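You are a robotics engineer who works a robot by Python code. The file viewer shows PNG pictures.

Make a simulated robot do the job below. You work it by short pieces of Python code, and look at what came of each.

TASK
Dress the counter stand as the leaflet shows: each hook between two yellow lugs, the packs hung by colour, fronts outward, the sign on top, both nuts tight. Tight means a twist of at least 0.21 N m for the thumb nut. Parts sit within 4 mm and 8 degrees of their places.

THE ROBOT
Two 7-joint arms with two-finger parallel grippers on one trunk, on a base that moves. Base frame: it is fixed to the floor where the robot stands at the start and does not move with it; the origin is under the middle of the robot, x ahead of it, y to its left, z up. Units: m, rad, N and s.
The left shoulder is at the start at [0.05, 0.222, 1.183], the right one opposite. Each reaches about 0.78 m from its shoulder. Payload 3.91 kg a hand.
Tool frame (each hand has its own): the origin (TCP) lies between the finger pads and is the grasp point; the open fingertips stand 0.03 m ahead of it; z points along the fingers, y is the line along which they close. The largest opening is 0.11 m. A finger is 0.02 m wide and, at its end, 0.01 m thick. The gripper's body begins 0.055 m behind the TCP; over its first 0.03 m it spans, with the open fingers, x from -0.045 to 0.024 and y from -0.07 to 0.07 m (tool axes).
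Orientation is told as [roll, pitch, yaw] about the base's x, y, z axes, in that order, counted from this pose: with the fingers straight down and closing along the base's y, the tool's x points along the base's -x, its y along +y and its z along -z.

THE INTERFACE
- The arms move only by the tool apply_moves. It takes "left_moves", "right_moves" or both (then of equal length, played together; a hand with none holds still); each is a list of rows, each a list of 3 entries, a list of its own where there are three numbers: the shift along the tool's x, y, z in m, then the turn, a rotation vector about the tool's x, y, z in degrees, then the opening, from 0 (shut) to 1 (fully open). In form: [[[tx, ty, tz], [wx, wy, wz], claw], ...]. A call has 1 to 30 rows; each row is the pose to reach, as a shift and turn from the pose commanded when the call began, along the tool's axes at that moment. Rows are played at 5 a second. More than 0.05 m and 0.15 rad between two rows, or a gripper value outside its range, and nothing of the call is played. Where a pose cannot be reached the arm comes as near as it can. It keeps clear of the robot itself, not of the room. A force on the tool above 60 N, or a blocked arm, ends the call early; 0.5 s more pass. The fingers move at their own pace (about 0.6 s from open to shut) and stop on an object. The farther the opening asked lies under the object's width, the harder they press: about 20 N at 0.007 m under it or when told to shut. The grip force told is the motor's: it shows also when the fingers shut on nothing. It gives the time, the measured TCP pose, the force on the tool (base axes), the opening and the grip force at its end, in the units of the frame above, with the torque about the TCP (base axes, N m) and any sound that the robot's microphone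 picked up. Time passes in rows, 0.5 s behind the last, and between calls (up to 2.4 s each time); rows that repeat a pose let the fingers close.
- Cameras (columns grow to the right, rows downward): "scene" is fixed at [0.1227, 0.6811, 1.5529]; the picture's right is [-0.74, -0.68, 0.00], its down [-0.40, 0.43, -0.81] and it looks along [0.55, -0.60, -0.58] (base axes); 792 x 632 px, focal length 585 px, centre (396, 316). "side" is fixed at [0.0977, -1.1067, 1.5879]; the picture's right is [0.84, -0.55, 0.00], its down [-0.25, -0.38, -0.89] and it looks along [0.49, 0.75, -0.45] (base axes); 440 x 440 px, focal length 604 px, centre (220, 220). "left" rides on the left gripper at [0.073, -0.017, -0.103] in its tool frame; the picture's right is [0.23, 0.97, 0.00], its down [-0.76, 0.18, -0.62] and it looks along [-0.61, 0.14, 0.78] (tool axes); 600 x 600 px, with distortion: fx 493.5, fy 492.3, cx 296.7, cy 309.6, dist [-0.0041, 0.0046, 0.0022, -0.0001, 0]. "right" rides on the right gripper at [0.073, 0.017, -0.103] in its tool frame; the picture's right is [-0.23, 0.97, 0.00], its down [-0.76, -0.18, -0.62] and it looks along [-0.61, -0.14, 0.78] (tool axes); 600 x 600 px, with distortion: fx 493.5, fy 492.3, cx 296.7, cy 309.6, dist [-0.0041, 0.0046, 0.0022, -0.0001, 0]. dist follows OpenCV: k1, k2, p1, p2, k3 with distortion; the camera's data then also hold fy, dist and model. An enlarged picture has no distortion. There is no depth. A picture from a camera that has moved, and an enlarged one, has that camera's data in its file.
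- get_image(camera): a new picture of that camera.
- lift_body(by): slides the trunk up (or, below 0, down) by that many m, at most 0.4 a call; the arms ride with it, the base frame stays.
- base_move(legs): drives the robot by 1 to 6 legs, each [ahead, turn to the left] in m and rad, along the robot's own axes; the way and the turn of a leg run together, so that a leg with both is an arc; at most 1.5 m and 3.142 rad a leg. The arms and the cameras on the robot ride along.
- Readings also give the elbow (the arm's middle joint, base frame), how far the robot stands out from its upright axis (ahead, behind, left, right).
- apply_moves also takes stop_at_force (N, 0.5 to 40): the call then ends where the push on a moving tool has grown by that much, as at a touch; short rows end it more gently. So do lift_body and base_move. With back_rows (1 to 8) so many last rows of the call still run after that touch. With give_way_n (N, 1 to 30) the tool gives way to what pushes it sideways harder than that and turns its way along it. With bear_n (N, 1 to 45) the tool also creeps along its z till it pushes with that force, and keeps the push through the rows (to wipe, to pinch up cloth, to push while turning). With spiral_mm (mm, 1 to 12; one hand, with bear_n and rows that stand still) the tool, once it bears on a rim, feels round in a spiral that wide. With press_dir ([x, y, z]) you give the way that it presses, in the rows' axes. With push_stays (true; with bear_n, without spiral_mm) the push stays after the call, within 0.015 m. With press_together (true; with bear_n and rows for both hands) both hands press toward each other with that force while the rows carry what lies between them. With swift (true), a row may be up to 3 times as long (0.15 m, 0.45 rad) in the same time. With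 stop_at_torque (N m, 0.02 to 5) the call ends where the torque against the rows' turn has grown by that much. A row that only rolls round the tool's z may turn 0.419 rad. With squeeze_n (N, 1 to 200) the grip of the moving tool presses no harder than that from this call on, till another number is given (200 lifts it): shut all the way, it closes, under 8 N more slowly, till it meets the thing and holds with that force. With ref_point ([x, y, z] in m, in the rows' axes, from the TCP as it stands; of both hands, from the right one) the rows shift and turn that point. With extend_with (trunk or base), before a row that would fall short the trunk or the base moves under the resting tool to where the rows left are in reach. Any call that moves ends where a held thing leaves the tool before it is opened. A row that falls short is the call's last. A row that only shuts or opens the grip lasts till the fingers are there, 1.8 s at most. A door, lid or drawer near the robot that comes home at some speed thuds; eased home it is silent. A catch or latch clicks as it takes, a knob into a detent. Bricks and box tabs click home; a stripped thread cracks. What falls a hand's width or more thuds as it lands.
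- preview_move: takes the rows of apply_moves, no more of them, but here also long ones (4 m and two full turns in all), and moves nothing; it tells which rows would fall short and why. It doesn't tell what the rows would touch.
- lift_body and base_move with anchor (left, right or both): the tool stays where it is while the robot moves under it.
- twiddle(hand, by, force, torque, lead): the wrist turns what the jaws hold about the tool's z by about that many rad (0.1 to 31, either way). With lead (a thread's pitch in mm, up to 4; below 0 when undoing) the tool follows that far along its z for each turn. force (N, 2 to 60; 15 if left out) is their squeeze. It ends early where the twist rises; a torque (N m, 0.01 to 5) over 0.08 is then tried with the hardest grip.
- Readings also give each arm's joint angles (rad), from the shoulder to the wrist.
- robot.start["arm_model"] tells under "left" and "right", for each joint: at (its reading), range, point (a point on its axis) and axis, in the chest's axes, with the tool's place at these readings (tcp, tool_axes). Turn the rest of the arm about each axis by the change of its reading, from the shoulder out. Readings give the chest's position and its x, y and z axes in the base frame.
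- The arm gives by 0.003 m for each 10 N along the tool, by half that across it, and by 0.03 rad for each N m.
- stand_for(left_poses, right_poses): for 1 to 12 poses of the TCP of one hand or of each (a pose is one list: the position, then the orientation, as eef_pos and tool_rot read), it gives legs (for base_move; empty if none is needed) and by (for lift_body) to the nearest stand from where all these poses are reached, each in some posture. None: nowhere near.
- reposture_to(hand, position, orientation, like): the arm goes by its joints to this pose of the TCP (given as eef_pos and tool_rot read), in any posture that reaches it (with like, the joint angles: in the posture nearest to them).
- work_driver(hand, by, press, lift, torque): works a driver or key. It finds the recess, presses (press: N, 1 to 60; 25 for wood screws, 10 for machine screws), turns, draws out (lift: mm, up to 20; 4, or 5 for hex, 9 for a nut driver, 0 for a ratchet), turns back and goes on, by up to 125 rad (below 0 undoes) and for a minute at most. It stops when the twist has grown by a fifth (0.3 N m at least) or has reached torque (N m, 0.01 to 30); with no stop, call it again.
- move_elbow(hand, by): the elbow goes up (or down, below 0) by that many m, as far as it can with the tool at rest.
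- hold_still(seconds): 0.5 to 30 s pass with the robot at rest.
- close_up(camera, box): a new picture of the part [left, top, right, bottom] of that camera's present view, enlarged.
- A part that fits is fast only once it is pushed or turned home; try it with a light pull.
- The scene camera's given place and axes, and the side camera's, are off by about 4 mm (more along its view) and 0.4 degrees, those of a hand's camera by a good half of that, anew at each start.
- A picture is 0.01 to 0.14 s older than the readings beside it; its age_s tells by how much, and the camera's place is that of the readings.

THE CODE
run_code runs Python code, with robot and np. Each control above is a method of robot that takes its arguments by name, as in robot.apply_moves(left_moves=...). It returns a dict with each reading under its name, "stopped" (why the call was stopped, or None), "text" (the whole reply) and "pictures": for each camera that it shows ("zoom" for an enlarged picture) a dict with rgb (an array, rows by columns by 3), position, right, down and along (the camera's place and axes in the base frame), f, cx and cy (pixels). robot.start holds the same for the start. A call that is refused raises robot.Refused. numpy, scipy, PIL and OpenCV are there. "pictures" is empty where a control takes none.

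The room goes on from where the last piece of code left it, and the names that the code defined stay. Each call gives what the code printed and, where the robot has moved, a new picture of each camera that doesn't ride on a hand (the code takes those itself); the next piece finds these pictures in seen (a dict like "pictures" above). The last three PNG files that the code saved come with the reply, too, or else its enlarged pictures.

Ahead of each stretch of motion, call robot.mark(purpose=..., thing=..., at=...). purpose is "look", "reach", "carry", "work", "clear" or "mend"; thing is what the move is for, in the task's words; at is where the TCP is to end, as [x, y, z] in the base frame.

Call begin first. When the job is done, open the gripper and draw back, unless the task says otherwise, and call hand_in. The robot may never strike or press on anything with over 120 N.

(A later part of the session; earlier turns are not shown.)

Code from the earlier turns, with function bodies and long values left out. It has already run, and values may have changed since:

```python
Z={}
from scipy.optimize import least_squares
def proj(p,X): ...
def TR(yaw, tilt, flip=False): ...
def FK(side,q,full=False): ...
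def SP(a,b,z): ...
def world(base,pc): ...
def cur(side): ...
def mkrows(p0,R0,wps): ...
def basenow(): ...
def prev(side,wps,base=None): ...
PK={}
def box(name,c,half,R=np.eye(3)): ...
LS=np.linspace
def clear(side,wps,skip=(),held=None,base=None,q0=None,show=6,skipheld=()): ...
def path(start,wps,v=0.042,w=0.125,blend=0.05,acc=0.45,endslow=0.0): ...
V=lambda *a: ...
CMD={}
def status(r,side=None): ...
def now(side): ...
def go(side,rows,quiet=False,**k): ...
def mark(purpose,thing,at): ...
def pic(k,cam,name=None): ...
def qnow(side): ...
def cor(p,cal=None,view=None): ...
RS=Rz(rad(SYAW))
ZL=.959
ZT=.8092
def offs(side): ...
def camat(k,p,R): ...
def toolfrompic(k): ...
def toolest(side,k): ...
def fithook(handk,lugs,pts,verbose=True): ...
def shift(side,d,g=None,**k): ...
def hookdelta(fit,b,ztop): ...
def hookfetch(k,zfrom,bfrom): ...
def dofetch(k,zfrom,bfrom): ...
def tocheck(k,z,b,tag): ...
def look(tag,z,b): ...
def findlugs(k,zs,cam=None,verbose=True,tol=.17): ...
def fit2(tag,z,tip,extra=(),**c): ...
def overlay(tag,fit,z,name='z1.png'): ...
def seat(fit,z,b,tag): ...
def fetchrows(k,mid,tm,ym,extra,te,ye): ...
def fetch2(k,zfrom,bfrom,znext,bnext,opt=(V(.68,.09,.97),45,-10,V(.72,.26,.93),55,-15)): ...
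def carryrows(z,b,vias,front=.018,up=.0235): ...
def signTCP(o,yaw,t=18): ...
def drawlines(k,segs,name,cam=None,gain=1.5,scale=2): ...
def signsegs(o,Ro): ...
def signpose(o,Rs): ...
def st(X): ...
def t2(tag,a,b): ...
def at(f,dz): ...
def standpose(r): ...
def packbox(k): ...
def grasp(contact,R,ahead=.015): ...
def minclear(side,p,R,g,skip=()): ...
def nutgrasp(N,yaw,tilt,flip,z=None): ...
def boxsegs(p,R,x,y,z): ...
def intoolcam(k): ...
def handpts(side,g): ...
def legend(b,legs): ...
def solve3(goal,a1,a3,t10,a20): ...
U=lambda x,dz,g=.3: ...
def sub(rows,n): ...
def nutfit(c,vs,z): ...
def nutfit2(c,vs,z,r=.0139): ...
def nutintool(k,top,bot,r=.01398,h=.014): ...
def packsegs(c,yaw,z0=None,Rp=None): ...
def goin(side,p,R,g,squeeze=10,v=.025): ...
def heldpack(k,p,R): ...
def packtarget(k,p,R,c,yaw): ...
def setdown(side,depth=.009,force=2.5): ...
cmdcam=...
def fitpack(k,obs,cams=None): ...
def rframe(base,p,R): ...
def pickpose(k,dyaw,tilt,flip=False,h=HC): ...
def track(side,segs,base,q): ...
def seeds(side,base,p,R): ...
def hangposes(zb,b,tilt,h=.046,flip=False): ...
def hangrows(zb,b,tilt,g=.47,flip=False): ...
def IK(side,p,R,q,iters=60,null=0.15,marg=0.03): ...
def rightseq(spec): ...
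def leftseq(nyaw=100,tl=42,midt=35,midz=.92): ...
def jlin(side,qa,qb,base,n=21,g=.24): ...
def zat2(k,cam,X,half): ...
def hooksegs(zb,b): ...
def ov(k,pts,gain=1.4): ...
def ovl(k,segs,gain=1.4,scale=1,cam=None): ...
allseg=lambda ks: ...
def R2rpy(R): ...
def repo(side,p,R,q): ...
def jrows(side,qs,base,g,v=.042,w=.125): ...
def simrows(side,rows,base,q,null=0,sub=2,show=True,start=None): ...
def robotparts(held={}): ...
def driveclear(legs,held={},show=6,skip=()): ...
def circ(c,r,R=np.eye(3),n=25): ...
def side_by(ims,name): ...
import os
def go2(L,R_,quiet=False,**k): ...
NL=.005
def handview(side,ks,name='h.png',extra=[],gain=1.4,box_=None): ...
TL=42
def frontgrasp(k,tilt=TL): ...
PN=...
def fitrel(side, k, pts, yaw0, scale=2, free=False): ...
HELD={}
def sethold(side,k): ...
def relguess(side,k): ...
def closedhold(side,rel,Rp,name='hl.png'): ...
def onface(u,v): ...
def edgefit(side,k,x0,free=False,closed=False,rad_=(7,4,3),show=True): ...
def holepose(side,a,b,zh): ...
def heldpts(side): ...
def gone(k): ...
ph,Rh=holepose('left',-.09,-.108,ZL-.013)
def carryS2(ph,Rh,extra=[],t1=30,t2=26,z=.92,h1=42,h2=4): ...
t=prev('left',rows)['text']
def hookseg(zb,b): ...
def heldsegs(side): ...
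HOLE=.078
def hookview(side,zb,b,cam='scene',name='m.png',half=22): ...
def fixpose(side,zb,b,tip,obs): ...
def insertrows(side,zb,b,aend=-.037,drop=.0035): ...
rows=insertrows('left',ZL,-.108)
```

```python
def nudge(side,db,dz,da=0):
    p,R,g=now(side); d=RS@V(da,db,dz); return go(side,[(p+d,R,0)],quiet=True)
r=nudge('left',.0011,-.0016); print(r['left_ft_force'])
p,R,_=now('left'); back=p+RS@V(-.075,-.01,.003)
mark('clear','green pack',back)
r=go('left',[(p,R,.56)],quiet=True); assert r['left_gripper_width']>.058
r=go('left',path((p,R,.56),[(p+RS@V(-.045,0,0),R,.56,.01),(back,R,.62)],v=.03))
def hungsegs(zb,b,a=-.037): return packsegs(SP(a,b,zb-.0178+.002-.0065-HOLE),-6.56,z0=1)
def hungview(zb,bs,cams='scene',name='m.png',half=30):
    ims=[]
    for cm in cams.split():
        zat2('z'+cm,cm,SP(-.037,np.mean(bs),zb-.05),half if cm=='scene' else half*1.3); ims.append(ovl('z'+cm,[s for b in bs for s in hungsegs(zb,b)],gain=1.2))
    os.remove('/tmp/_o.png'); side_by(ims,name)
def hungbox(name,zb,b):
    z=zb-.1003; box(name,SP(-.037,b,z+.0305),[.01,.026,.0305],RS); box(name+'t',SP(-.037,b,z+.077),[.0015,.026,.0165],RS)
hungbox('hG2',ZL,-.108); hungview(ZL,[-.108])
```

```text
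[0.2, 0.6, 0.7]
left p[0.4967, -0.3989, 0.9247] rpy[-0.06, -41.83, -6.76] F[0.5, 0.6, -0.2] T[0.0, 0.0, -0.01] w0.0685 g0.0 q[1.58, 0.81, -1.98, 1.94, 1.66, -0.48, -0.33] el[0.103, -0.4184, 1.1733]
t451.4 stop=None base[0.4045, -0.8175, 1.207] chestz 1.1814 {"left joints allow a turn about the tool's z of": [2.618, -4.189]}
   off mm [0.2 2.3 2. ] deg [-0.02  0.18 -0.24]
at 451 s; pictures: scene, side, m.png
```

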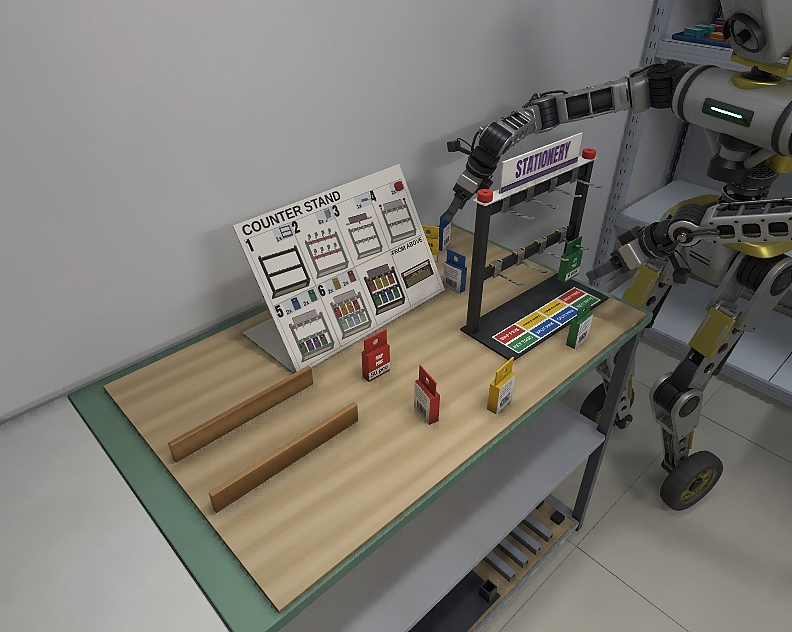

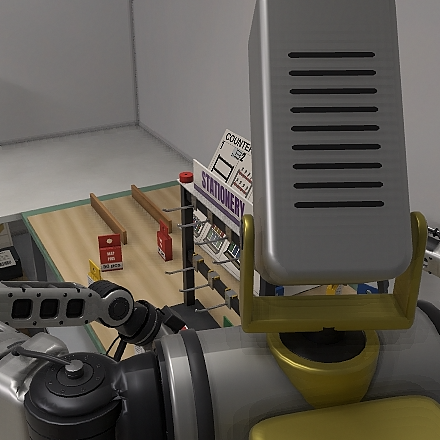

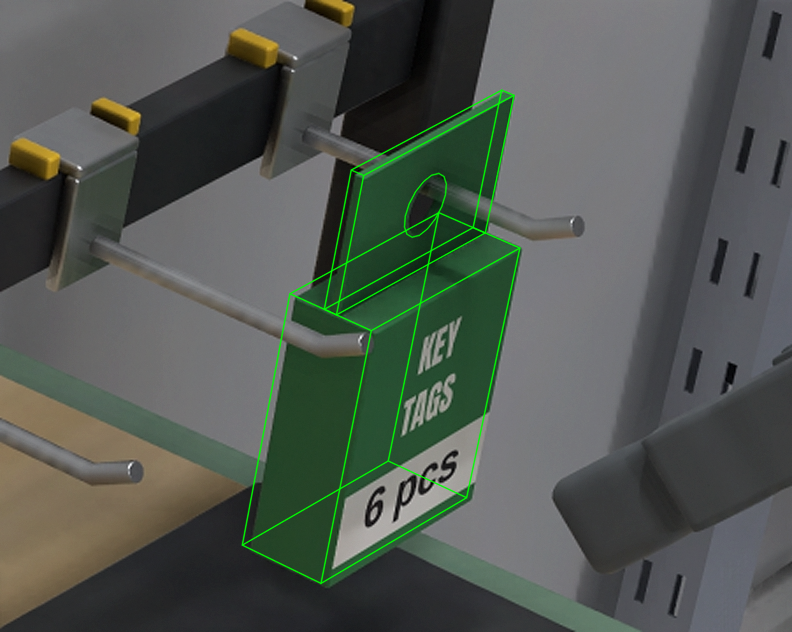

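```python
def sync(side,f=.5):
    p,R,_=now(side); CMD[side]=(p+f*offs(side)[0],R)
def goin(side,p,R,g,squeeze=10,v=.03,close=True):
    r=go(side,path(now(side),[(p,R,g)],v=v,endslow=.4),quiet=True)
    F=np.array(r[side+'_ft_force']); dp=offs(side)[0]
    if r['stopped'] or np.linalg.norm(F)>3.5 or np.linalg.norm(dp)>.0055: status(r,side); print('NOT closing',F,dp); return False
    if not close: return True
    r=go(side,[(p,R,0)],squeeze_n=squeeze); return r[side+'_gripper_width']
sync('right'); pg,Rg=pickpose('B2',180,24,True); mark('reach','blue pack',pg)
w=goin('right',pg,Rg,.66); assert w and .046<w<.055
S2=V(0.733,-0.452,0); S2yaw=61
ps,Rs=packtarget('B2',pg,Rg,S2,S2yaw)
rowsC=path((pg,Rg,0),[(pg+V(-.004,-.008,.022),Rg,0,.012),(ps+V(0,0,.022),Rs,0,.012),(ps+V(0,0,.006),Rs,0)],endslow=.3)
held=heldpack('B2',pg,Rg); gone('B2')
q=clear('right',[(a,b_,.47) for a,b_,_ in rowsC],held=held,base=basenow(),q0=qnow('right'),null=NL,show=5,skipheld=('table',))
t=prev('right',rowsC)['text']; print(t); assert 'every row' in t
mark('carry','blue pack',ps); r=go('right',rowsC); assert not r['stopped']
r=setdown('right',depth=.0105,force=2.5)
PK['B2'].update(c=S2.copy(),yaw=S2yaw); packbox('B2')
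zat2('ss','scene',S2+V(0,0,ZT+.046),24); drawlines('ss',allseg(['B2']),'m.png',scale=1)
```

```text
right p[0.9307, -0.3967, 0.8703] rpy[0.06, 24.18, -163.12] F[0.0, -0.6, 0.2] T[0.04, 0.05, -0.02] w0.0515 g8.4 q[1.07, 0.66, -1.16, 1.19, 0.76, -1.43, -1.72] el[0.8674, -0.7064, 1.0704]
t454.4 stop=None base[0.4045, -0.8175, 1.207] chestz 1.1814 {'left_mean force': [0.0, -0.07, -0.04], 'right_mean force': [0.07, -0.17, 0.16], "right joints allow a turn about the tool's z of": [5.76, -1.396]}
   off mm [0.9 2.1 1.4] deg [ 0.   -0.19 -0.2 ]
  n=23 clear: finger-Y2 32@0, finger-table 34@22, cam-wall 35@0, body-Y2t 39@0, finger-Y2t 40@0
  ik err 0.0000 margin 0.03@10 [ 1.09  0.41 -1.05  1.09  0.81 -1.98 -0.59] end [ 1.05  0.43 -1.07  1.16  1.33 -1.9   0.79]
every row is in reach
right p[0.738, -0.4468, 0.8769] rpy[0.11, 24.01, 60.91] F[-1.2, -0.4, -0.9] T[0.0, -0.01, 0.02] w0.0515 g8.2 q[1.12, 0.46, -1.23, 1.14, 1.45, -1.82, 0.8] el[0.8278, -0.6598, 1.0714]
t459.4 stop=None base[0.4045, -0.8175, 1.207] chestz 1.1836 {"right joints allow a turn about the tool's z of": [2.269, -3.665]}
   off mm [ 2.  -0.1  2. ] deg [ 0.04  0.09 -0.14]
setdown drop 0.0077 stopped [0.1, 0.2, 0.0] w 0.0515 8.7
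at 461 s; pictures: scene, side, m.png
```

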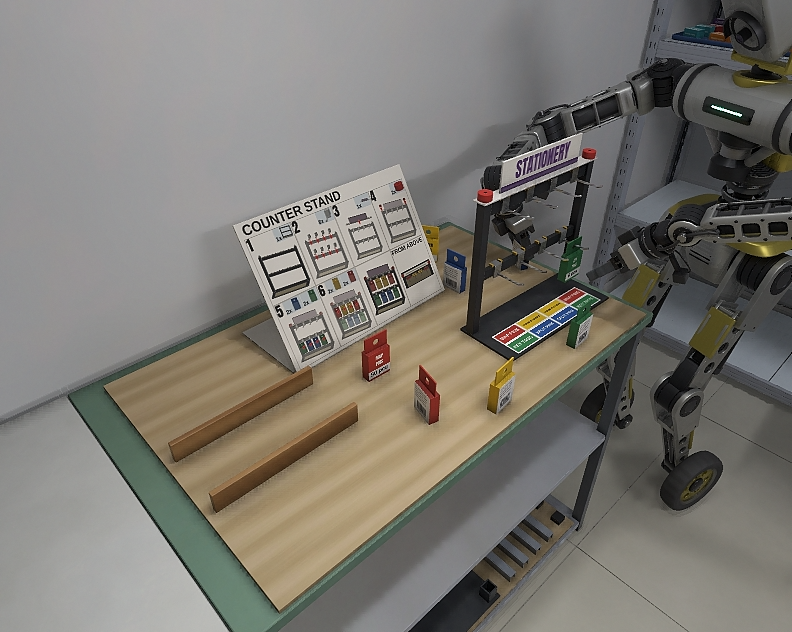

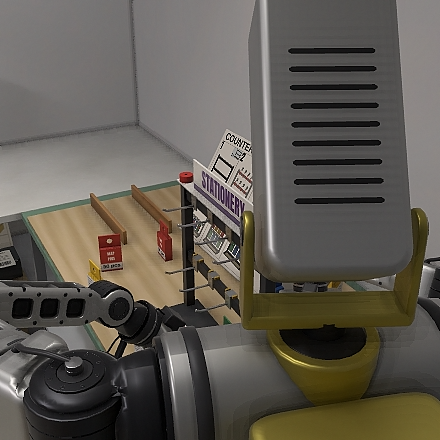

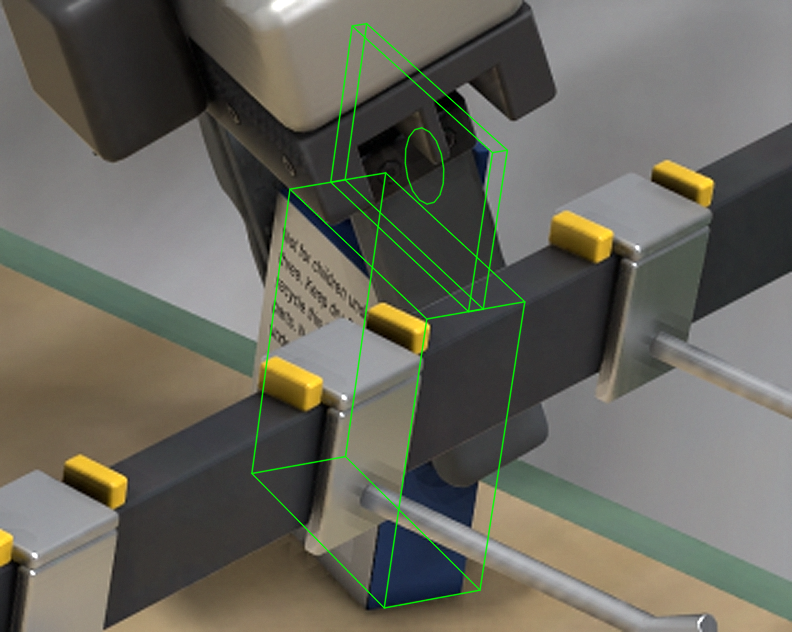

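```python
PK['B2']['c']=V(.735,-.4505,0); packbox('B2'); b0=basenow(); sync('right'); p,R,_=now('right')
for d,tl,yw in((90,24,61),(90,20,61),(90,22,50),(90,22,70)):
    pg,Rg=pickpose('Y2',d,tl); pre=pg-Rg[:,2]*.07; print('Y2 grasp',d,tl,'to yaw',yw)
    rowsR=path((p,R,.66),[(p-R[:,2]*.075,R,.66,.025),(pre+V(-.015,-.008,.015),Rg,.4,.02),(pre,Rg,.38)],endslow=.3)
    q=clear('right',rowsR,base=b0,q0=qnow('right'),null=NL,show=4)
    q=clear('right',path((pre,Rg,.38),[(pg,Rg,.38)]),base=b0,q0=q,null=NL,show=4)
    ps,Rs=packtarget('Y2',pg,Rg,S2,yw)
    rowsC=path((pg,Rg,.18),[(pg+V(-.004,-.008,.022),Rg,.18,.012),(ps+V(0,0,.022),Rs,.18,.012),(ps+V(0,0,.006),Rs,.18),(ps-Rs[:,2]*.07,Rs,.38)],endslow=.3)
    q=clear('right',rowsC,held=heldpack('Y2',pg,Rg),base=b0,q0=q,null=NL,show=4,skip=('Y2','Y2t','B2','B2t'),skipheld=('table',)); print('    elbow',world(b0,FK('right',q,True)[2])[3].round(3))
print('LEFT'); sync('left')
pgL,RgL=frontgrasp('B2'); preL=pgL-RgL[:,2]*.05
def reachS2(preL,RgL):
    return path(now('left'),[(V(.515,-.50,.925),TR(4,22),.66),(V(.645,-.56,.925),TR(40,28),.66),(preL,RgL,.66)],endslow=.3)
rowsL=reachS2(preL,RgL)
qL=clear('left',rowsL,base=b0,q0=qnow('left'),null=NL,show=5); print(prev('left',rowsL)['text'])
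```

```text
Y2 grasp 90 24 to yaw 61
  n=13 clear: finger-B2 9@0, finger-B2t 10@1, finger-Y2t 20@12, finger-Y2 33@12
  ik err 0.0000 margin 0.10@2 [ 1.26  0.42 -1.21  1.04  1.47 -1.91  0.77] end [ 1.31  0.5  -1.34  1.04  0.92 -1.41  1.25]
  n=4 clear: finger-Y2 11@1, body-Y2t 16@3, finger-Y2t 19@1, finger-table 28@3
  ik err 0.0000 margin 0.63@0 [ 1.3   0.49 -1.34  1.01  0.92 -1.38  1.24] end [ 1.24  0.38 -1.35  0.72  0.91 -1.2   1.13]
  n=22 clear: elbow-wall 1@21, upper-wall 14@21, fore-wall 21@21, body-leaflet 36@0
  ik err 0.0000 margin 0.74@1 [ 1.25  0.49 -1.35  0.94  0.92 -1.27  1.15] end [ 1.2   0.99 -1.34  1.74  1.65 -1.21 -0.76]
    elbow [ 0.915 -0.782  1.123]
Y2 grasp 90 20 to yaw 61
  n=13 clear: finger-B2 9@0, finger-B2t 9@1, finger-Y2t 20@12, body-B2t 35@0
  ik err 0.0000 margin 0.10@2 [ 1.26  0.42 -1.21  1.03  1.48 -1.91  0.76] end [ 1.33  0.47 -1.32  0.94  0.99 -1.41  1.17]
  n=4 clear: finger-Y2 11@3, body-Y2t 16@3, finger-Y2t 19@0, finger-table 28@3
  ik err 0.0000 margin 0.56@3 [ 1.26  0.34 -1.32  0.6   0.99 -1.21  1.03] end [ 1.26  0.34 -1.32  0.6   0.99 -1.21  1.03]
  n=22 clear: elbow-wall 6@21, upper-wall 19@21, fore-wall 26@21, body-leaflet 34@0
  ik err 0.0000 margin 0.65@0 [ 1.27  0.38 -1.33  0.69  0.99 -1.25  1.06] end [ 1.21  0.95 -1.33  1.75  1.58 -1.28 -0.69]
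    elbow [ 0.911 -0.77   1.122]
Y2 grasp 90 22 to yaw 50
  n=13 clear: finger-B2 9@0, finger-B2t 9@1, finger-Y2t 20@12, finger-Y2 34@12
  ik err 0.0000 margin 0.10@2 [ 1.26  0.42 -1.21  1.03  1.47 -1.91  0.76] end [ 1.32  0.49 -1.33  0.99  0.96 -1.41  1.21]
  n=4 clear: finger-Y2 11@3, body-Y2t 16@3, finger-Y2t 19@1, finger-table 28@3
  ik err 0.0000 margin 0.62@0 [ 1.31  0.48 -1.33  0.96  0.96 -1.39  1.2 ] end [ 1.25  0.36 -1.34  0.66  0.95 -1.21  1.08]
  n=21 clear: elbow-wall -1@20, upper-wall 12@20, fore-wall 19@20, body-leaflet 35@0
  ik err 0.0000 margin 0.68@20 [ 1.2   1.01 -1.35  1.83  1.53 -1.19 -0.47] end [ 1.2   1.01 -1.35  1.83  1.53 -1.19 -0.47]
    elbow [ 0.916 -0.787  1.125]
Y2 grasp 90 22 to yaw 70
  n=13 clear: finger-B2 9@0, finger-B2t 9@1, finger-Y2t 20@12, finger-Y2 34@12
  ik err 0.0000 margin 0.10@2 [ 1.26  0.42 -1.21  1.03  1.47 -1.91  0.76] end [ 1.32  0.49 -1.33  0.99  0.96 -1.41  1.21]
  n=4 clear: finger-Y2 11@3, body-Y2t 16@3, finger-Y2t 19@1, finger-table 28@3
  ik err 0.0000 margin 0.62@0 [ 1.31  0.48 -1.33  0.96  0.96 -1.39  1.2 ] end [ 1.25  0.36 -1.34  0.66  0.95 -1.21  1.08]
  n=23 clear: elbow-wall 8@22, upper-wall 21@22, fore-wall 28@22, body-leaflet 35@0
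  ik err 0.0000 margin 0.70@22 [ 1.21  0.93 -1.32  1.67  1.66 -1.31 -0.92] end [ 1.21  0.93 -1.32  1.67  1.66 -1.31 -0.92]
    elbow [ 0.909 -0.765  1.121]
LEFT
  n=14 clear: finger-B2t 20@13, finger-postR 21@6, finger-B2 24@13, body-postR 24@11, finger-prS0.959_-0.108 35@2
  ik err 0.0000 margin 0.13@13 [ 1.42 -0.27 -1.9   1.45  0.7  -1.39  1.82] end [ 1.42 -0.27 -1.9   1.45  0.7  -1.39  1.82]
every row is in reach
at 461 s; pictures: scene, side
```

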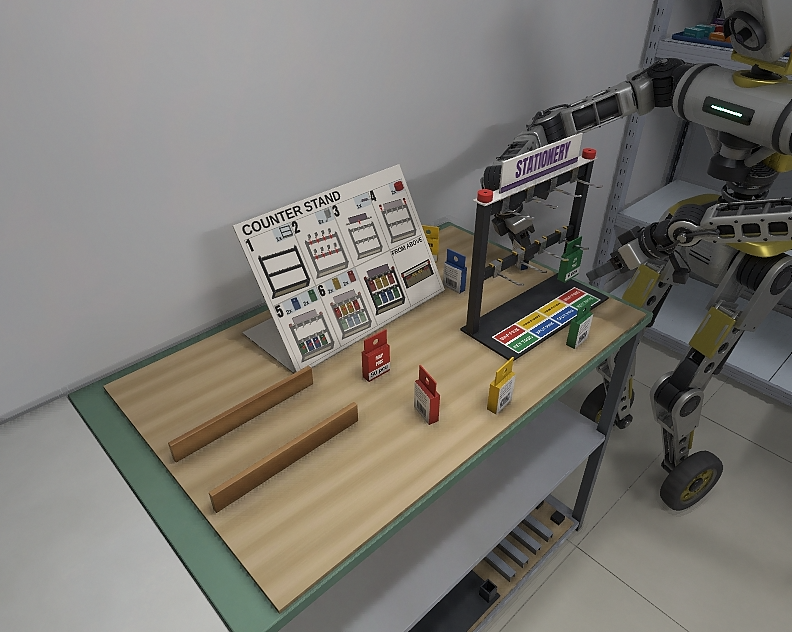

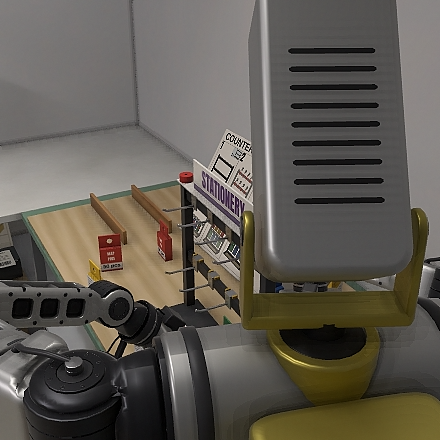

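```python
pg,Rg=pickpose('Y2',90,21); pre=pg-Rg[:,2]*.07
rowsR=path((p,R,.66),[(p-R[:,2]*.075,R,.66,.025),(pre+V(-.015,-.008,.015),Rg,.4,.02),(pre,Rg,.38)],endslow=.3)
LL=[now('left')]*3+rowsL; n=len(LL); RR=rowsR+[rowsR[-1]]*(n-len(rowsR))
t=robot.preview_move(left_moves=mkrows(*cur('left'),LL),right_moves=mkrows(*cur('right'),RR))['text']; print(t); assert 'every row' in t
mark('clear','blue pack',pre)
r=go('right',[(p,R,.66)],quiet=True); assert r['right_gripper_width']>.068
mark('reach','blue pack',pgL)
r=go2(LL,rowsR)
pic('hv','left'); x0=relguess('left','B2'); x0[:3]-=offs('left')[0]*.6
rel,Rp,yw=edgefit('left','hv',x0,rad_=(10,6,4,3)); print('pack by cmd',now('left')[0]+rel,'by meas',cur('left')[0]+rel)
drawlines('hv',packsegs(now('left')[0]+rel,0,z0=1,Rp=Rp),'hl.png',cam=cmdcam('hv'),gain=1.6)
handview('right',['Y2'],'hr.png')
```

```text
every row is in reach
left off mm [ 0.6 -0.7  0.5]
right off mm [1.1 1.8 0.8]
left p[0.7132, -0.4916, 0.907] rpy[-0.06, -41.88, 60.96] F[-0.4, 0.4, -0.2] T[0.01, 0.01, -0.02] w0.0721 g0.2 q[1.42, -0.28, -1.9, 1.45, 0.71, -1.39, 1.82] el[0.4087, -0.4714, 1.1372]
right p[0.8938, -0.3262, 0.9354] rpy[-0.23, -21.08, 29.11] F[0.2, -0.3, -0.1] T[0.02, 0.02, 0.02] w0.0414 g0.1 q[1.36, 0.48, -1.39, 0.96, 1.03, -1.39, 1.19] el[0.8401, -0.6476, 1.1299]
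t465.5 stop=None base[0.4045, -0.8175, 1.207] chestz 1.1834 {"left joints allow a turn about the tool's z of": [4.887, -1.92], "right joints allow a turn about the tool's z of": [1.92, -4.189]}
edgefit rel [ 22.8  43.5 -97.7] yaw 60.6 roll/pitch [0. 0.] inliers 46/52
pack by cmd [ 0.7354 -0.4474  0.8088] by meas [ 0.736  -0.4481  0.8093]
at 466 s; pictures: scene, side, hl.png, hr.png
```

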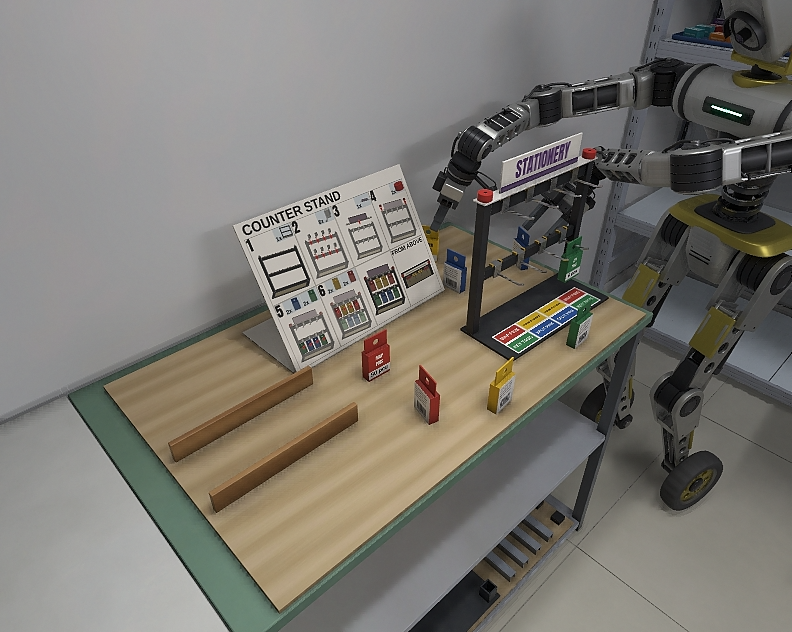

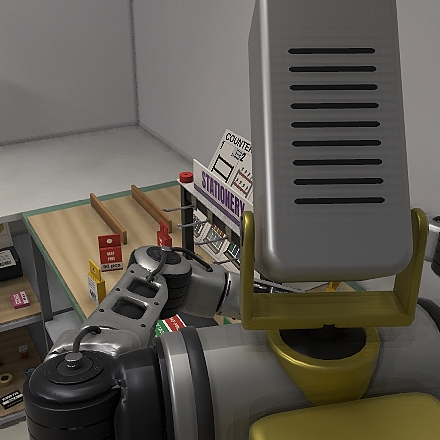

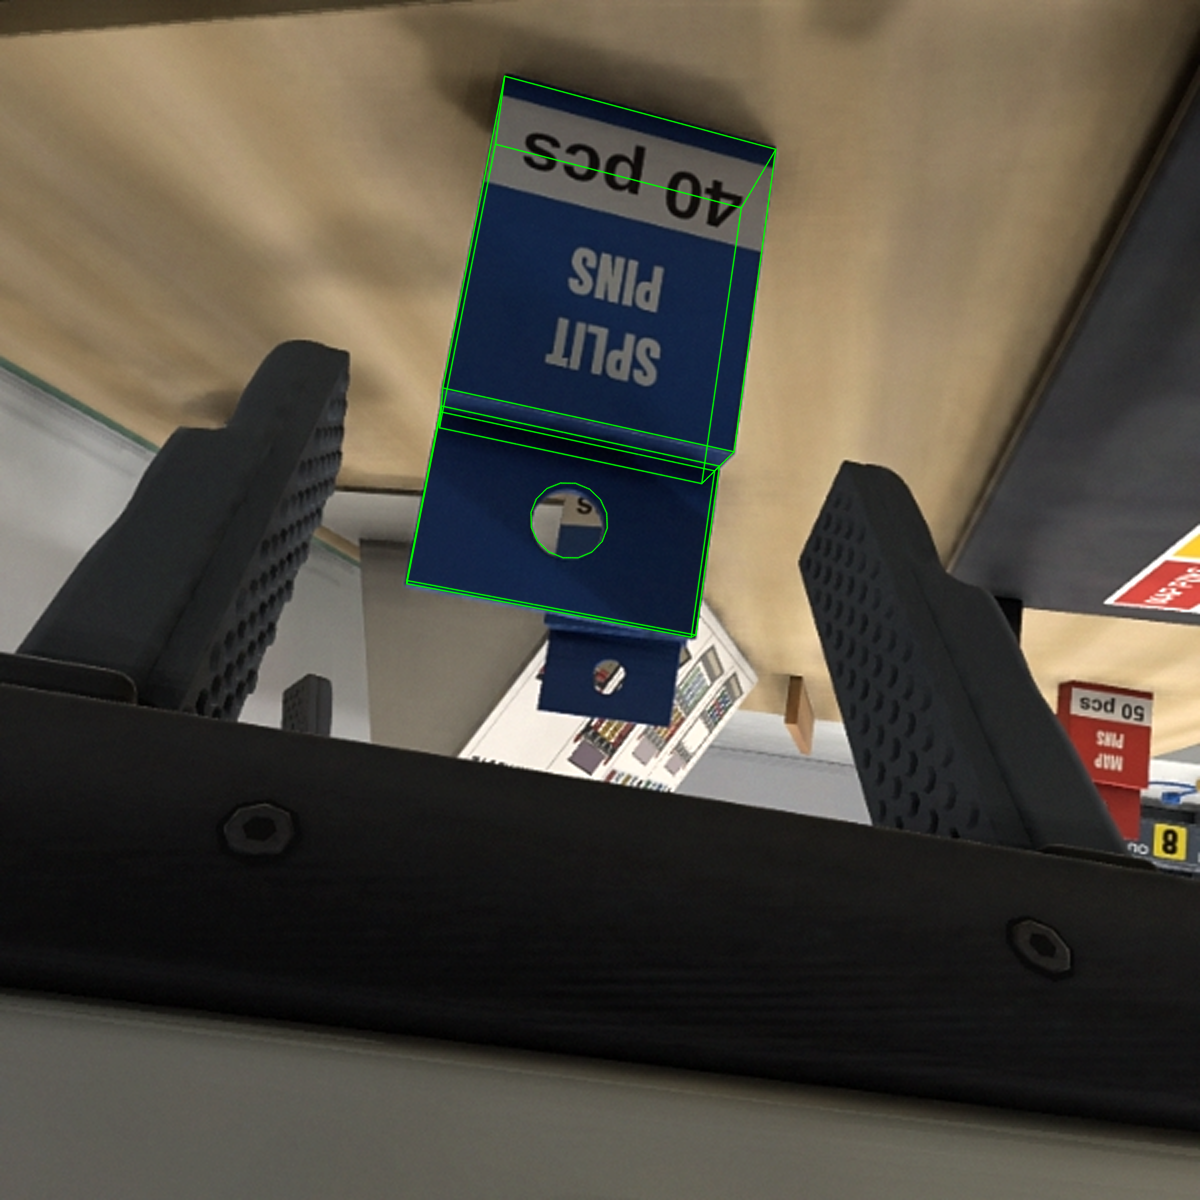

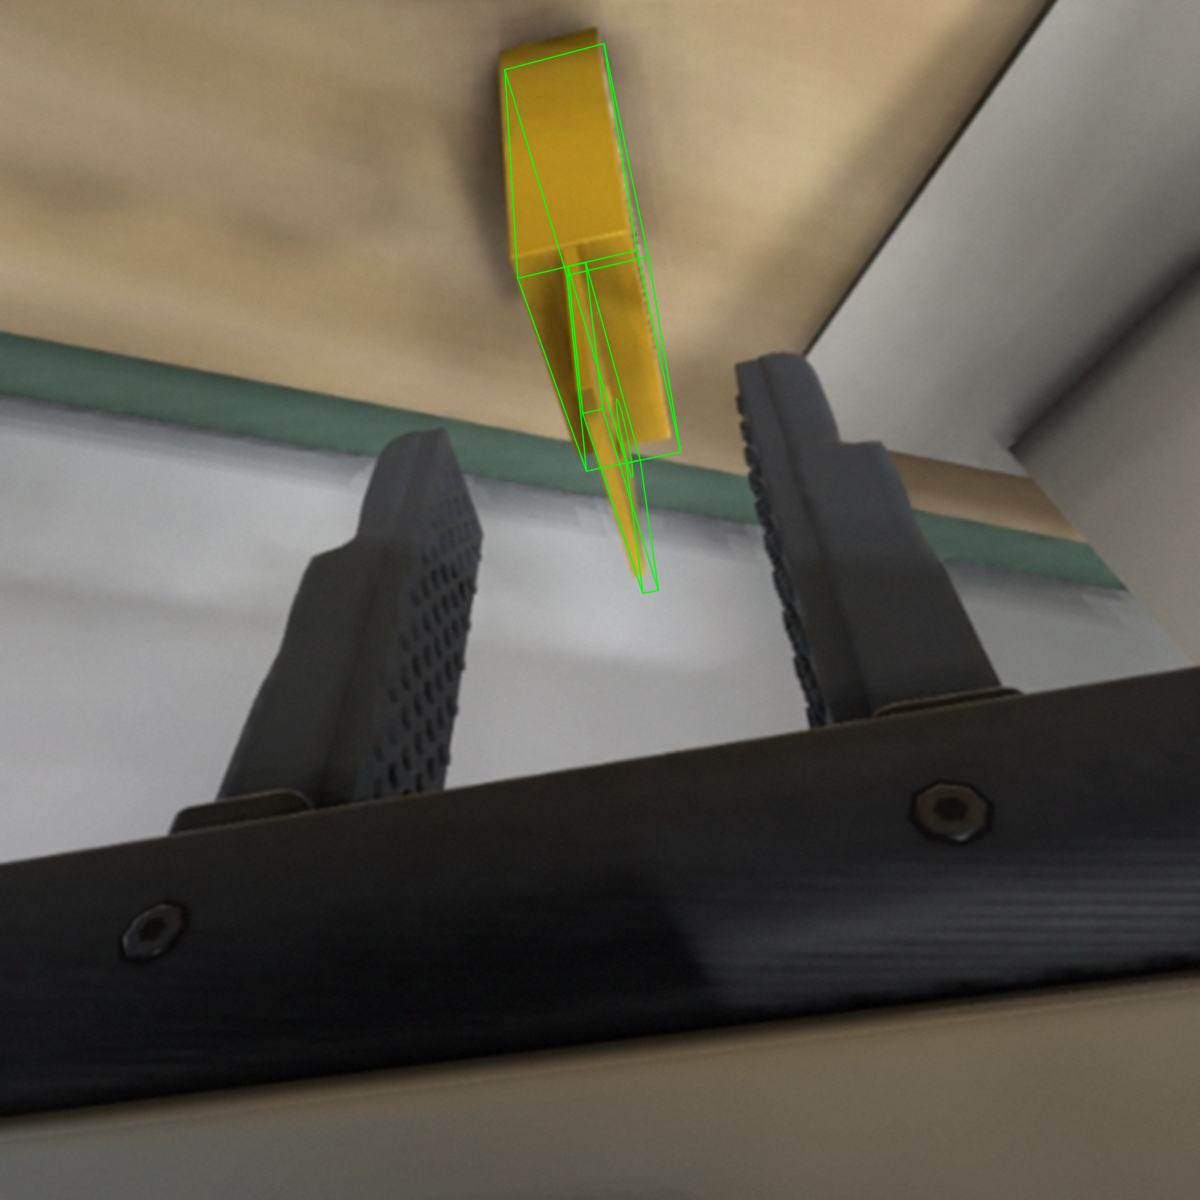

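```python
PK['B2'].update(c=(now('left')[0]+rel)*[1,1,0],yaw=yw); packbox('B2'); CMD['left']=(now('left')[0]+V(0,0,ZT-(now('left')[0]+rel)[2]),now('left')[1])
def takefront(side,k,tilt=TL,name='hl.png'):
    pg_,Rg_=frontgrasp(k,tilt)
    assert goin(side,pg_,Rg_,.66,close=False)
    pic('hv',side); rel,Rp,yw=edgefit(side,'hv',relguess(side,k),rad_=(8,5,3)); print('   nominal',(relguess(side,k)[:3]*1000).round(1))
    r=go(side,[(pg_,Rg_,0)],squeeze_n=10); assert .046<r[side+'_gripper_width']<.055
    closedhold(side,rel,Rp,name); gone(k)
takefront('left','B2'); sync('left')
ph,Rh=holepose('left',-.09,-.036,ZL-.013)
mid=holepose('left',-.112,-.095,ZL-.013)[0]
rows=carryS2(ph,Rh,t1=28,t2=22,extra=[(mid,TR(-4,33),0,.04)])
q=clear('left',[(a,b_,.47) for a,b_,_ in rows],held=heldpts('left'),base=basenow(),q0=qnow('left'),null=NL,show=6,skipheld=('table',)); t=prev('left',rows)['text']; print(t)
```

```text
edgefit rel [  5.8  10.8 -59.7] yaw 60.3 roll/pitch [0. 0.] inliers 43/52
   nominal [  6.2  11.1 -60.1]
left p[0.7288, -0.4609, 0.8691] rpy[-0.11, -41.94, 60.45] F[-0.3, 0.5, 0.8] T[0.02, 0.01, 0.02] w0.0515 g9.1 q[1.34, -0.3, -1.95, 1.25, 0.67, -1.24, 1.74] el[0.4116, -0.4784, 1.1132]
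t468.2 stop=None base[0.4045, -0.8175, 1.207] chestz 1.1834 {'left_mean force': [0.16, 0.14, -0.02], 'right_mean force': [0.04, -0.2, 0.11], "left joints allow a turn about the tool's z of": [4.887, -2.094]}
   off mm [-0.3 -2.4 -0.2] deg [-0.09 -0.04 -0.2 ]
edgefit rel [  6.1  11.  -59.8] yaw 60.3 roll/pitch [-0.  0.] inliers 40/52
   before, centred [  6.   10.6 -59.7]
   in tool [30.7  0.1 52.8]
  n=17 clear: held-prS0.959_-0.036 12@16, body-postR 23@2, held-prS0.959_-0.108 25@12, finger-postR 25@7, fore-postR 27@0, finger-prS0.959_-0.036 27@15
  ik err 0.0000 margin 0.11@0 [ 1.36 -0.29 -1.93  1.29  0.67 -1.27  1.75] end [ 1.45  0.68 -1.78  1.57  1.93 -0.65 -0.68]
every row is in reach
at 468 s; pictures: scene, side, hl.png
```

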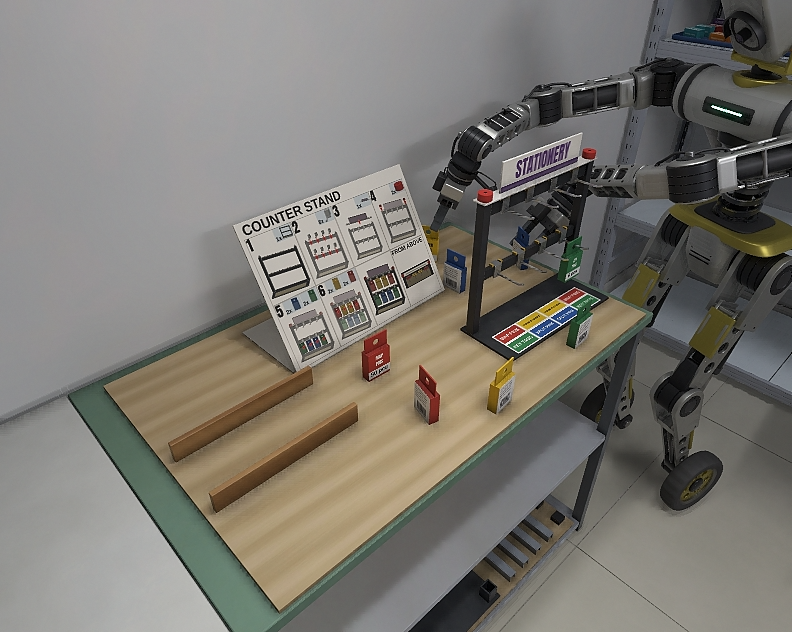

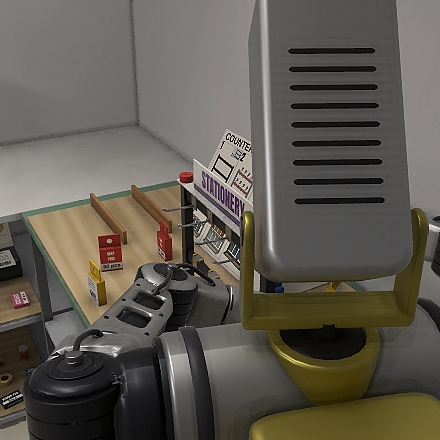

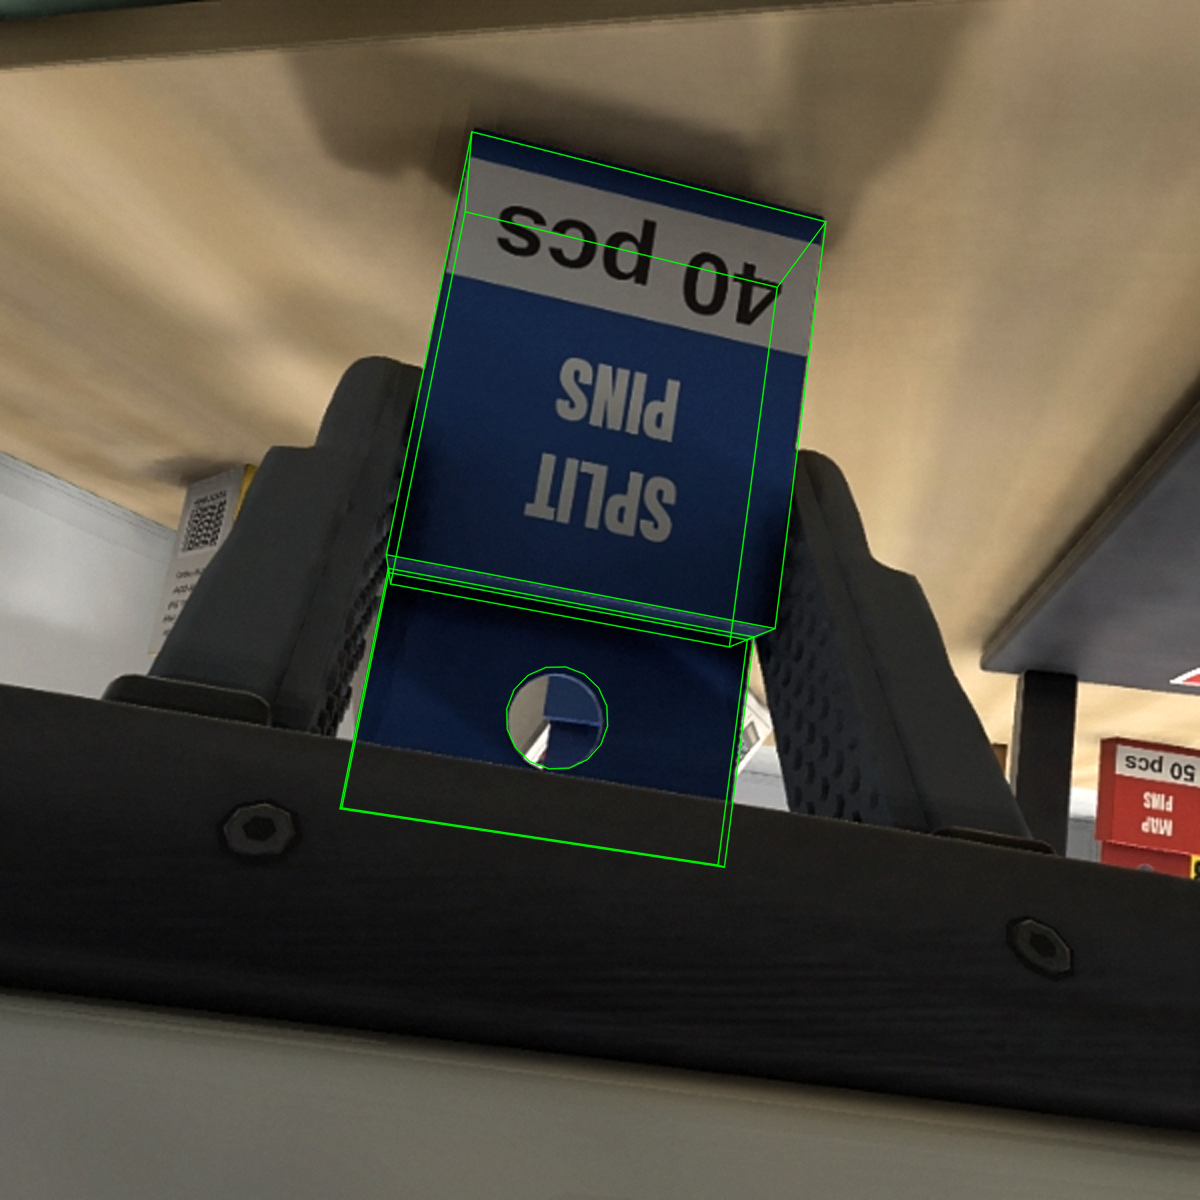

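```python
mark('carry','blue pack',holepose('left',-.037,-.036,ZL-.0225)[0]); r=go('left',rows)
hookview('left',ZL,-.036)
```

```text
left p[0.5301, -0.3225, 0.9284] rpy[0.0, -42.11, -6.53] F[0.2, 0.2, -0.3] T[0.0, 0.01, -0.03] w0.0515 g9.8 q[1.45, 0.68, -1.78, 1.56, 1.94, -0.64, -0.69] el[0.145, -0.4036, 1.1523]
t472.1 stop=None base[0.4045, -0.8175, 1.207] chestz 1.1872 {"left joints allow a turn about the tool's z of": [2.269, -4.189]}
   off mm [1.5 0.9 0.6] deg [-0.01 -0.11  0.03]
hole (cmd) [-90. -36. 946.]
at 472 s; pictures: scene, side, m.png
```

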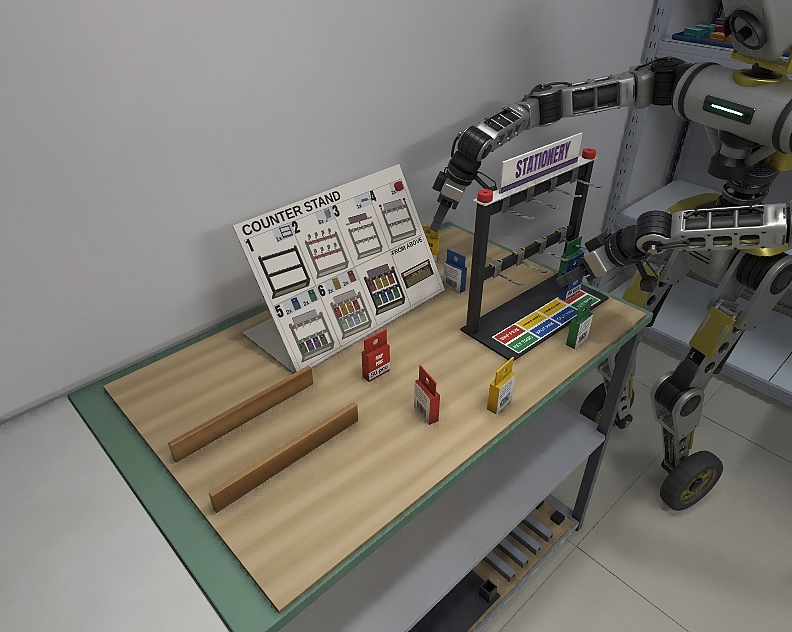

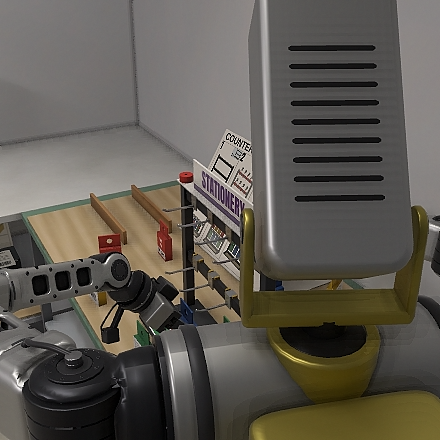

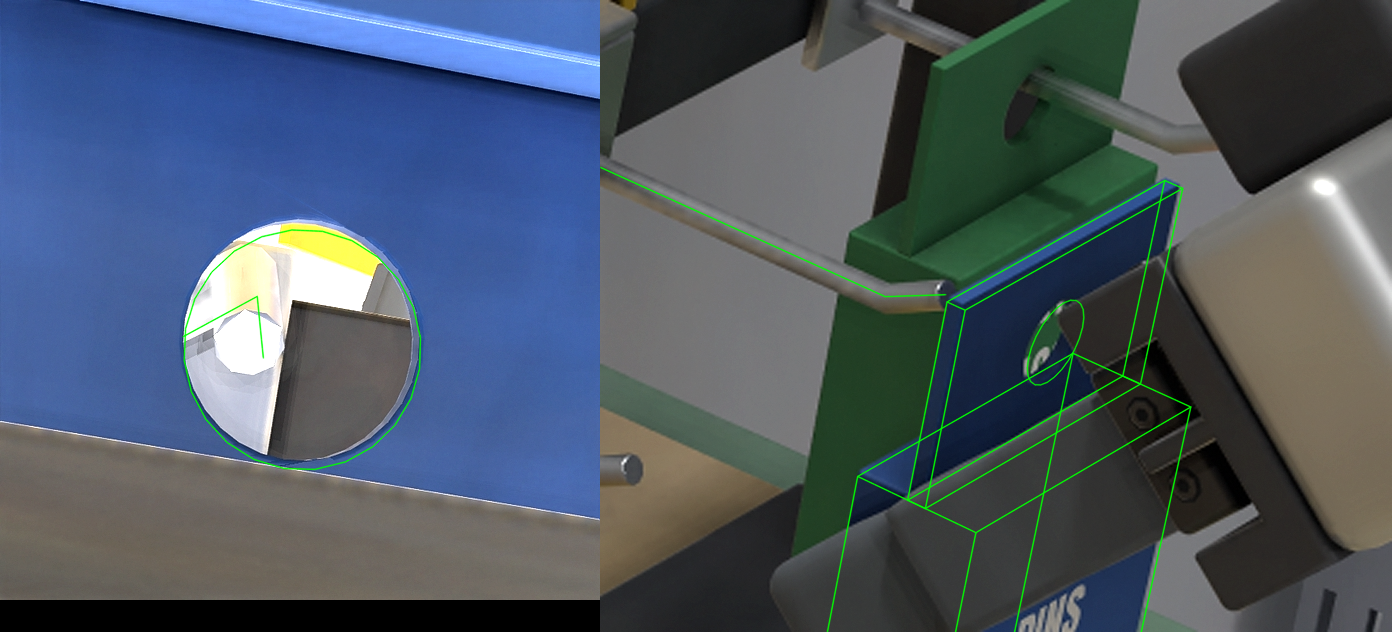

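```python
fixpose('left',ZL,-.036,(249,341),{'zscene':{'tl':(360,309),'tr':(577,188)}})
rows=insertrows('left',ZL,-.036,drop=.0038)
clear('left',[(a,b_,.47) for a,b_,_ in rows],held=heldpts('left'),show=4,skipheld=('prS0.959_-0.036',))
r=go('left',rows,stop_at_force=3)
hookview('left',ZL,-.036)
```

```text
offset (a,b,z) mm [0.2 1.1 0.8] res [-0.2  0.2 -0.  -0.2  0.1 -0.3 -0.2  0.   0. ]
  n=10 clear: finger-hG2 5@9, finger-hG2t 5@9, body-prS0.959_-0.036 18@9, held-hG2 20@7
left p[0.5816, -0.3282, 0.9201] rpy[0.0, -42.11, -6.42] F[1.0, -0.2, -0.5] T[0.02, 0.01, -0.02] w0.0515 g9.9 q[1.45, 0.51, -1.81, 1.45, 1.92, -0.6, -0.62] el[0.194, -0.3998, 1.151]
t475.0 stop=None base[0.4045, -0.8175, 1.207] chestz 1.1859 {"left joints allow a turn about the tool's z of": [2.443, -4.189]}
   off mm [0.4 1.3 0.9] deg [-0.01 -0.11  0.14]
hole (cmd) [-37.  -36.  937.4]
at 475 s; pictures: scene, side, m.png
```

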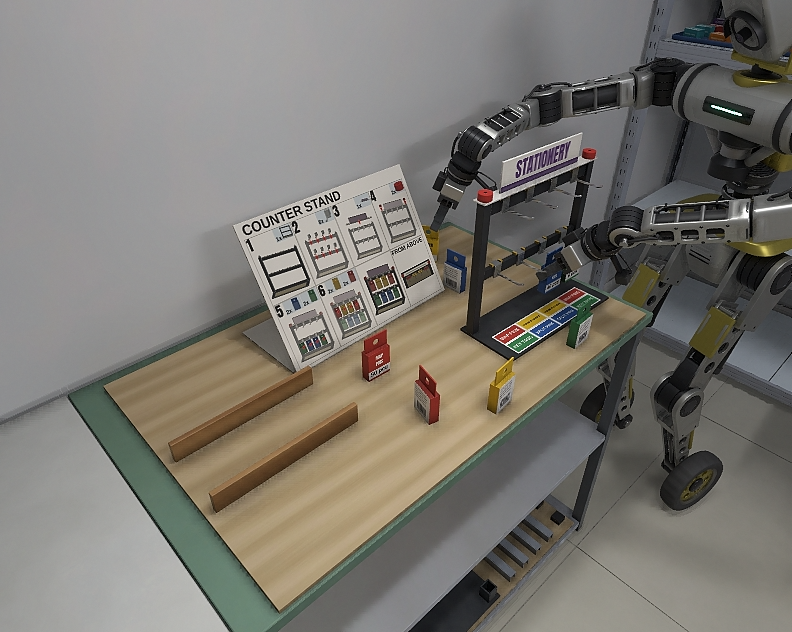

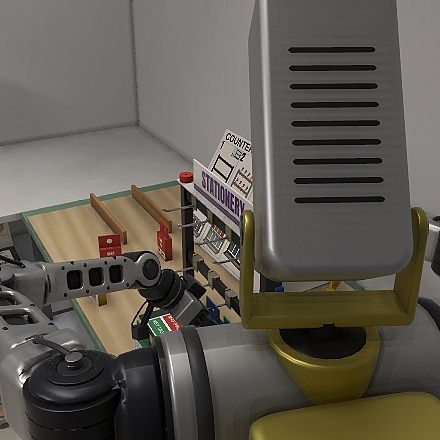

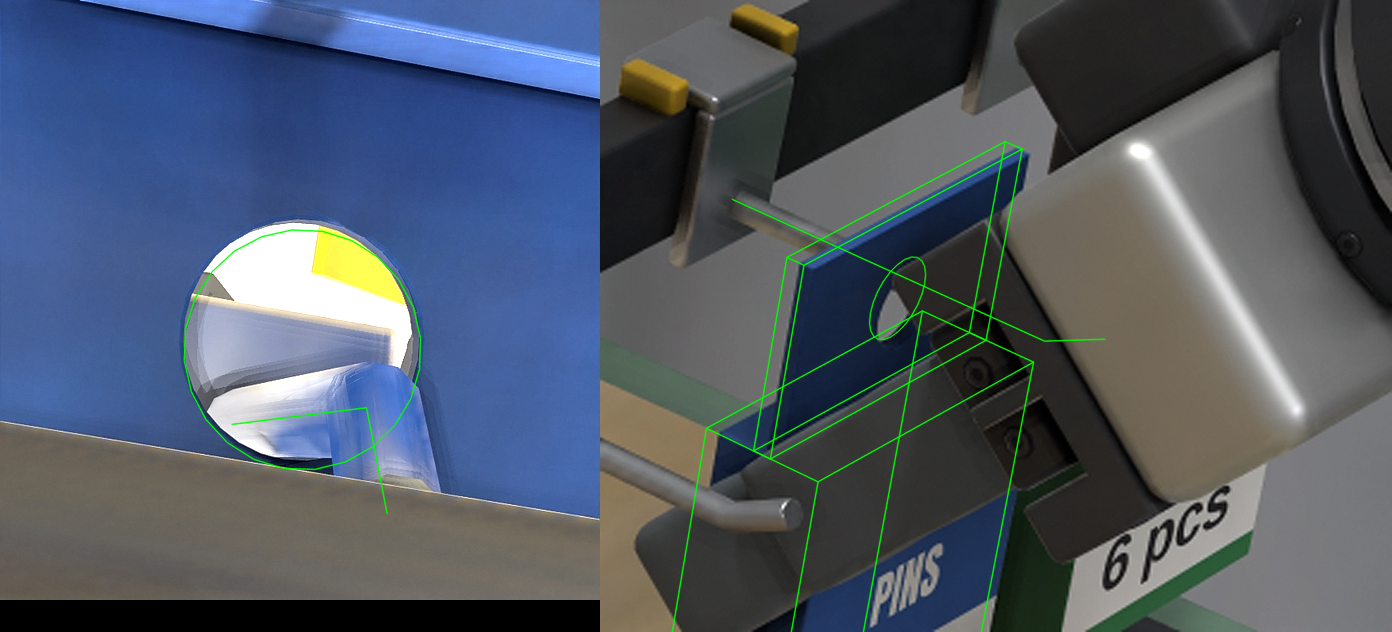

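```python
def release(side,thing,g=.52,then=[],back=.05):
    p,R,_=now(side); wp=[(p+RS@V(-back*.7,0,0),R,g,.006),(p+RS@V(-back-.015,0,.002),R,.56 if not then else .6,.015)]+then
    rows=path((p,R,g),wp,v=.036); t=prev(side,rows)['text']; assert 'every row' in t,t
    mark('clear',thing,wp[-1][0])
    r=go(side,[(p,R,g)],quiet=True); assert r[side+'_gripper_width']>.055 and r[side+'_gripper_force']<3
    return go(side,rows)
hungbox('hB2',ZL,-.036)
p,R,_=now('left')
then=[(V(.50,-.40,.925),TR(-4,33),.66)]
q=clear('left',path((p,R,.52),[(p+RS@V(-.035,0,0),R,.52,.006),(p+RS@V(-.065,0,.002),R,.6,.015)]+then),base=basenow(),q0=qnow('left'),null=NL,show=6)
r=release('left','blue pack',then=then)
hungview(ZL,[-.108,-.036],half=36)
```

```text
n=6 clear: finger-hB2 3@0, finger-hB2t 6@0, finger-hG2 6@0, finger-hG2t 8@0, body-prS0.959_-0.036 23@0, body-prS0.959_-0.108 26@0
  ik err 0.0000 margin 0.55@5 [ 1.65  0.72 -2.02  1.94  1.53 -0.61 -0.09] end [ 1.65  0.72 -2.02  1.94  1.53 -0.61 -0.09]
left p[0.5003, -0.4016, 0.9245] rpy[0.17, -32.83, -4.24] F[0.7, -0.9, 0.1] T[-0.02, 0.0, -0.04] w0.0727 g0.1 q[1.66, 0.71, -2.04, 1.94, 1.52, -0.59, -0.07] el[0.1333, -0.4069, 1.2018]
t477.6 stop=None base[0.4045, -0.8175, 1.207] chestz 1.1867 {"left joints allow a turn about the tool's z of": [2.793, -2.967]}
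   off mm [ 0.3 -1.6 -0.5] deg [ 0.16  0.16 -0.15]
at 478 s; pictures: scene, side, m.png
```

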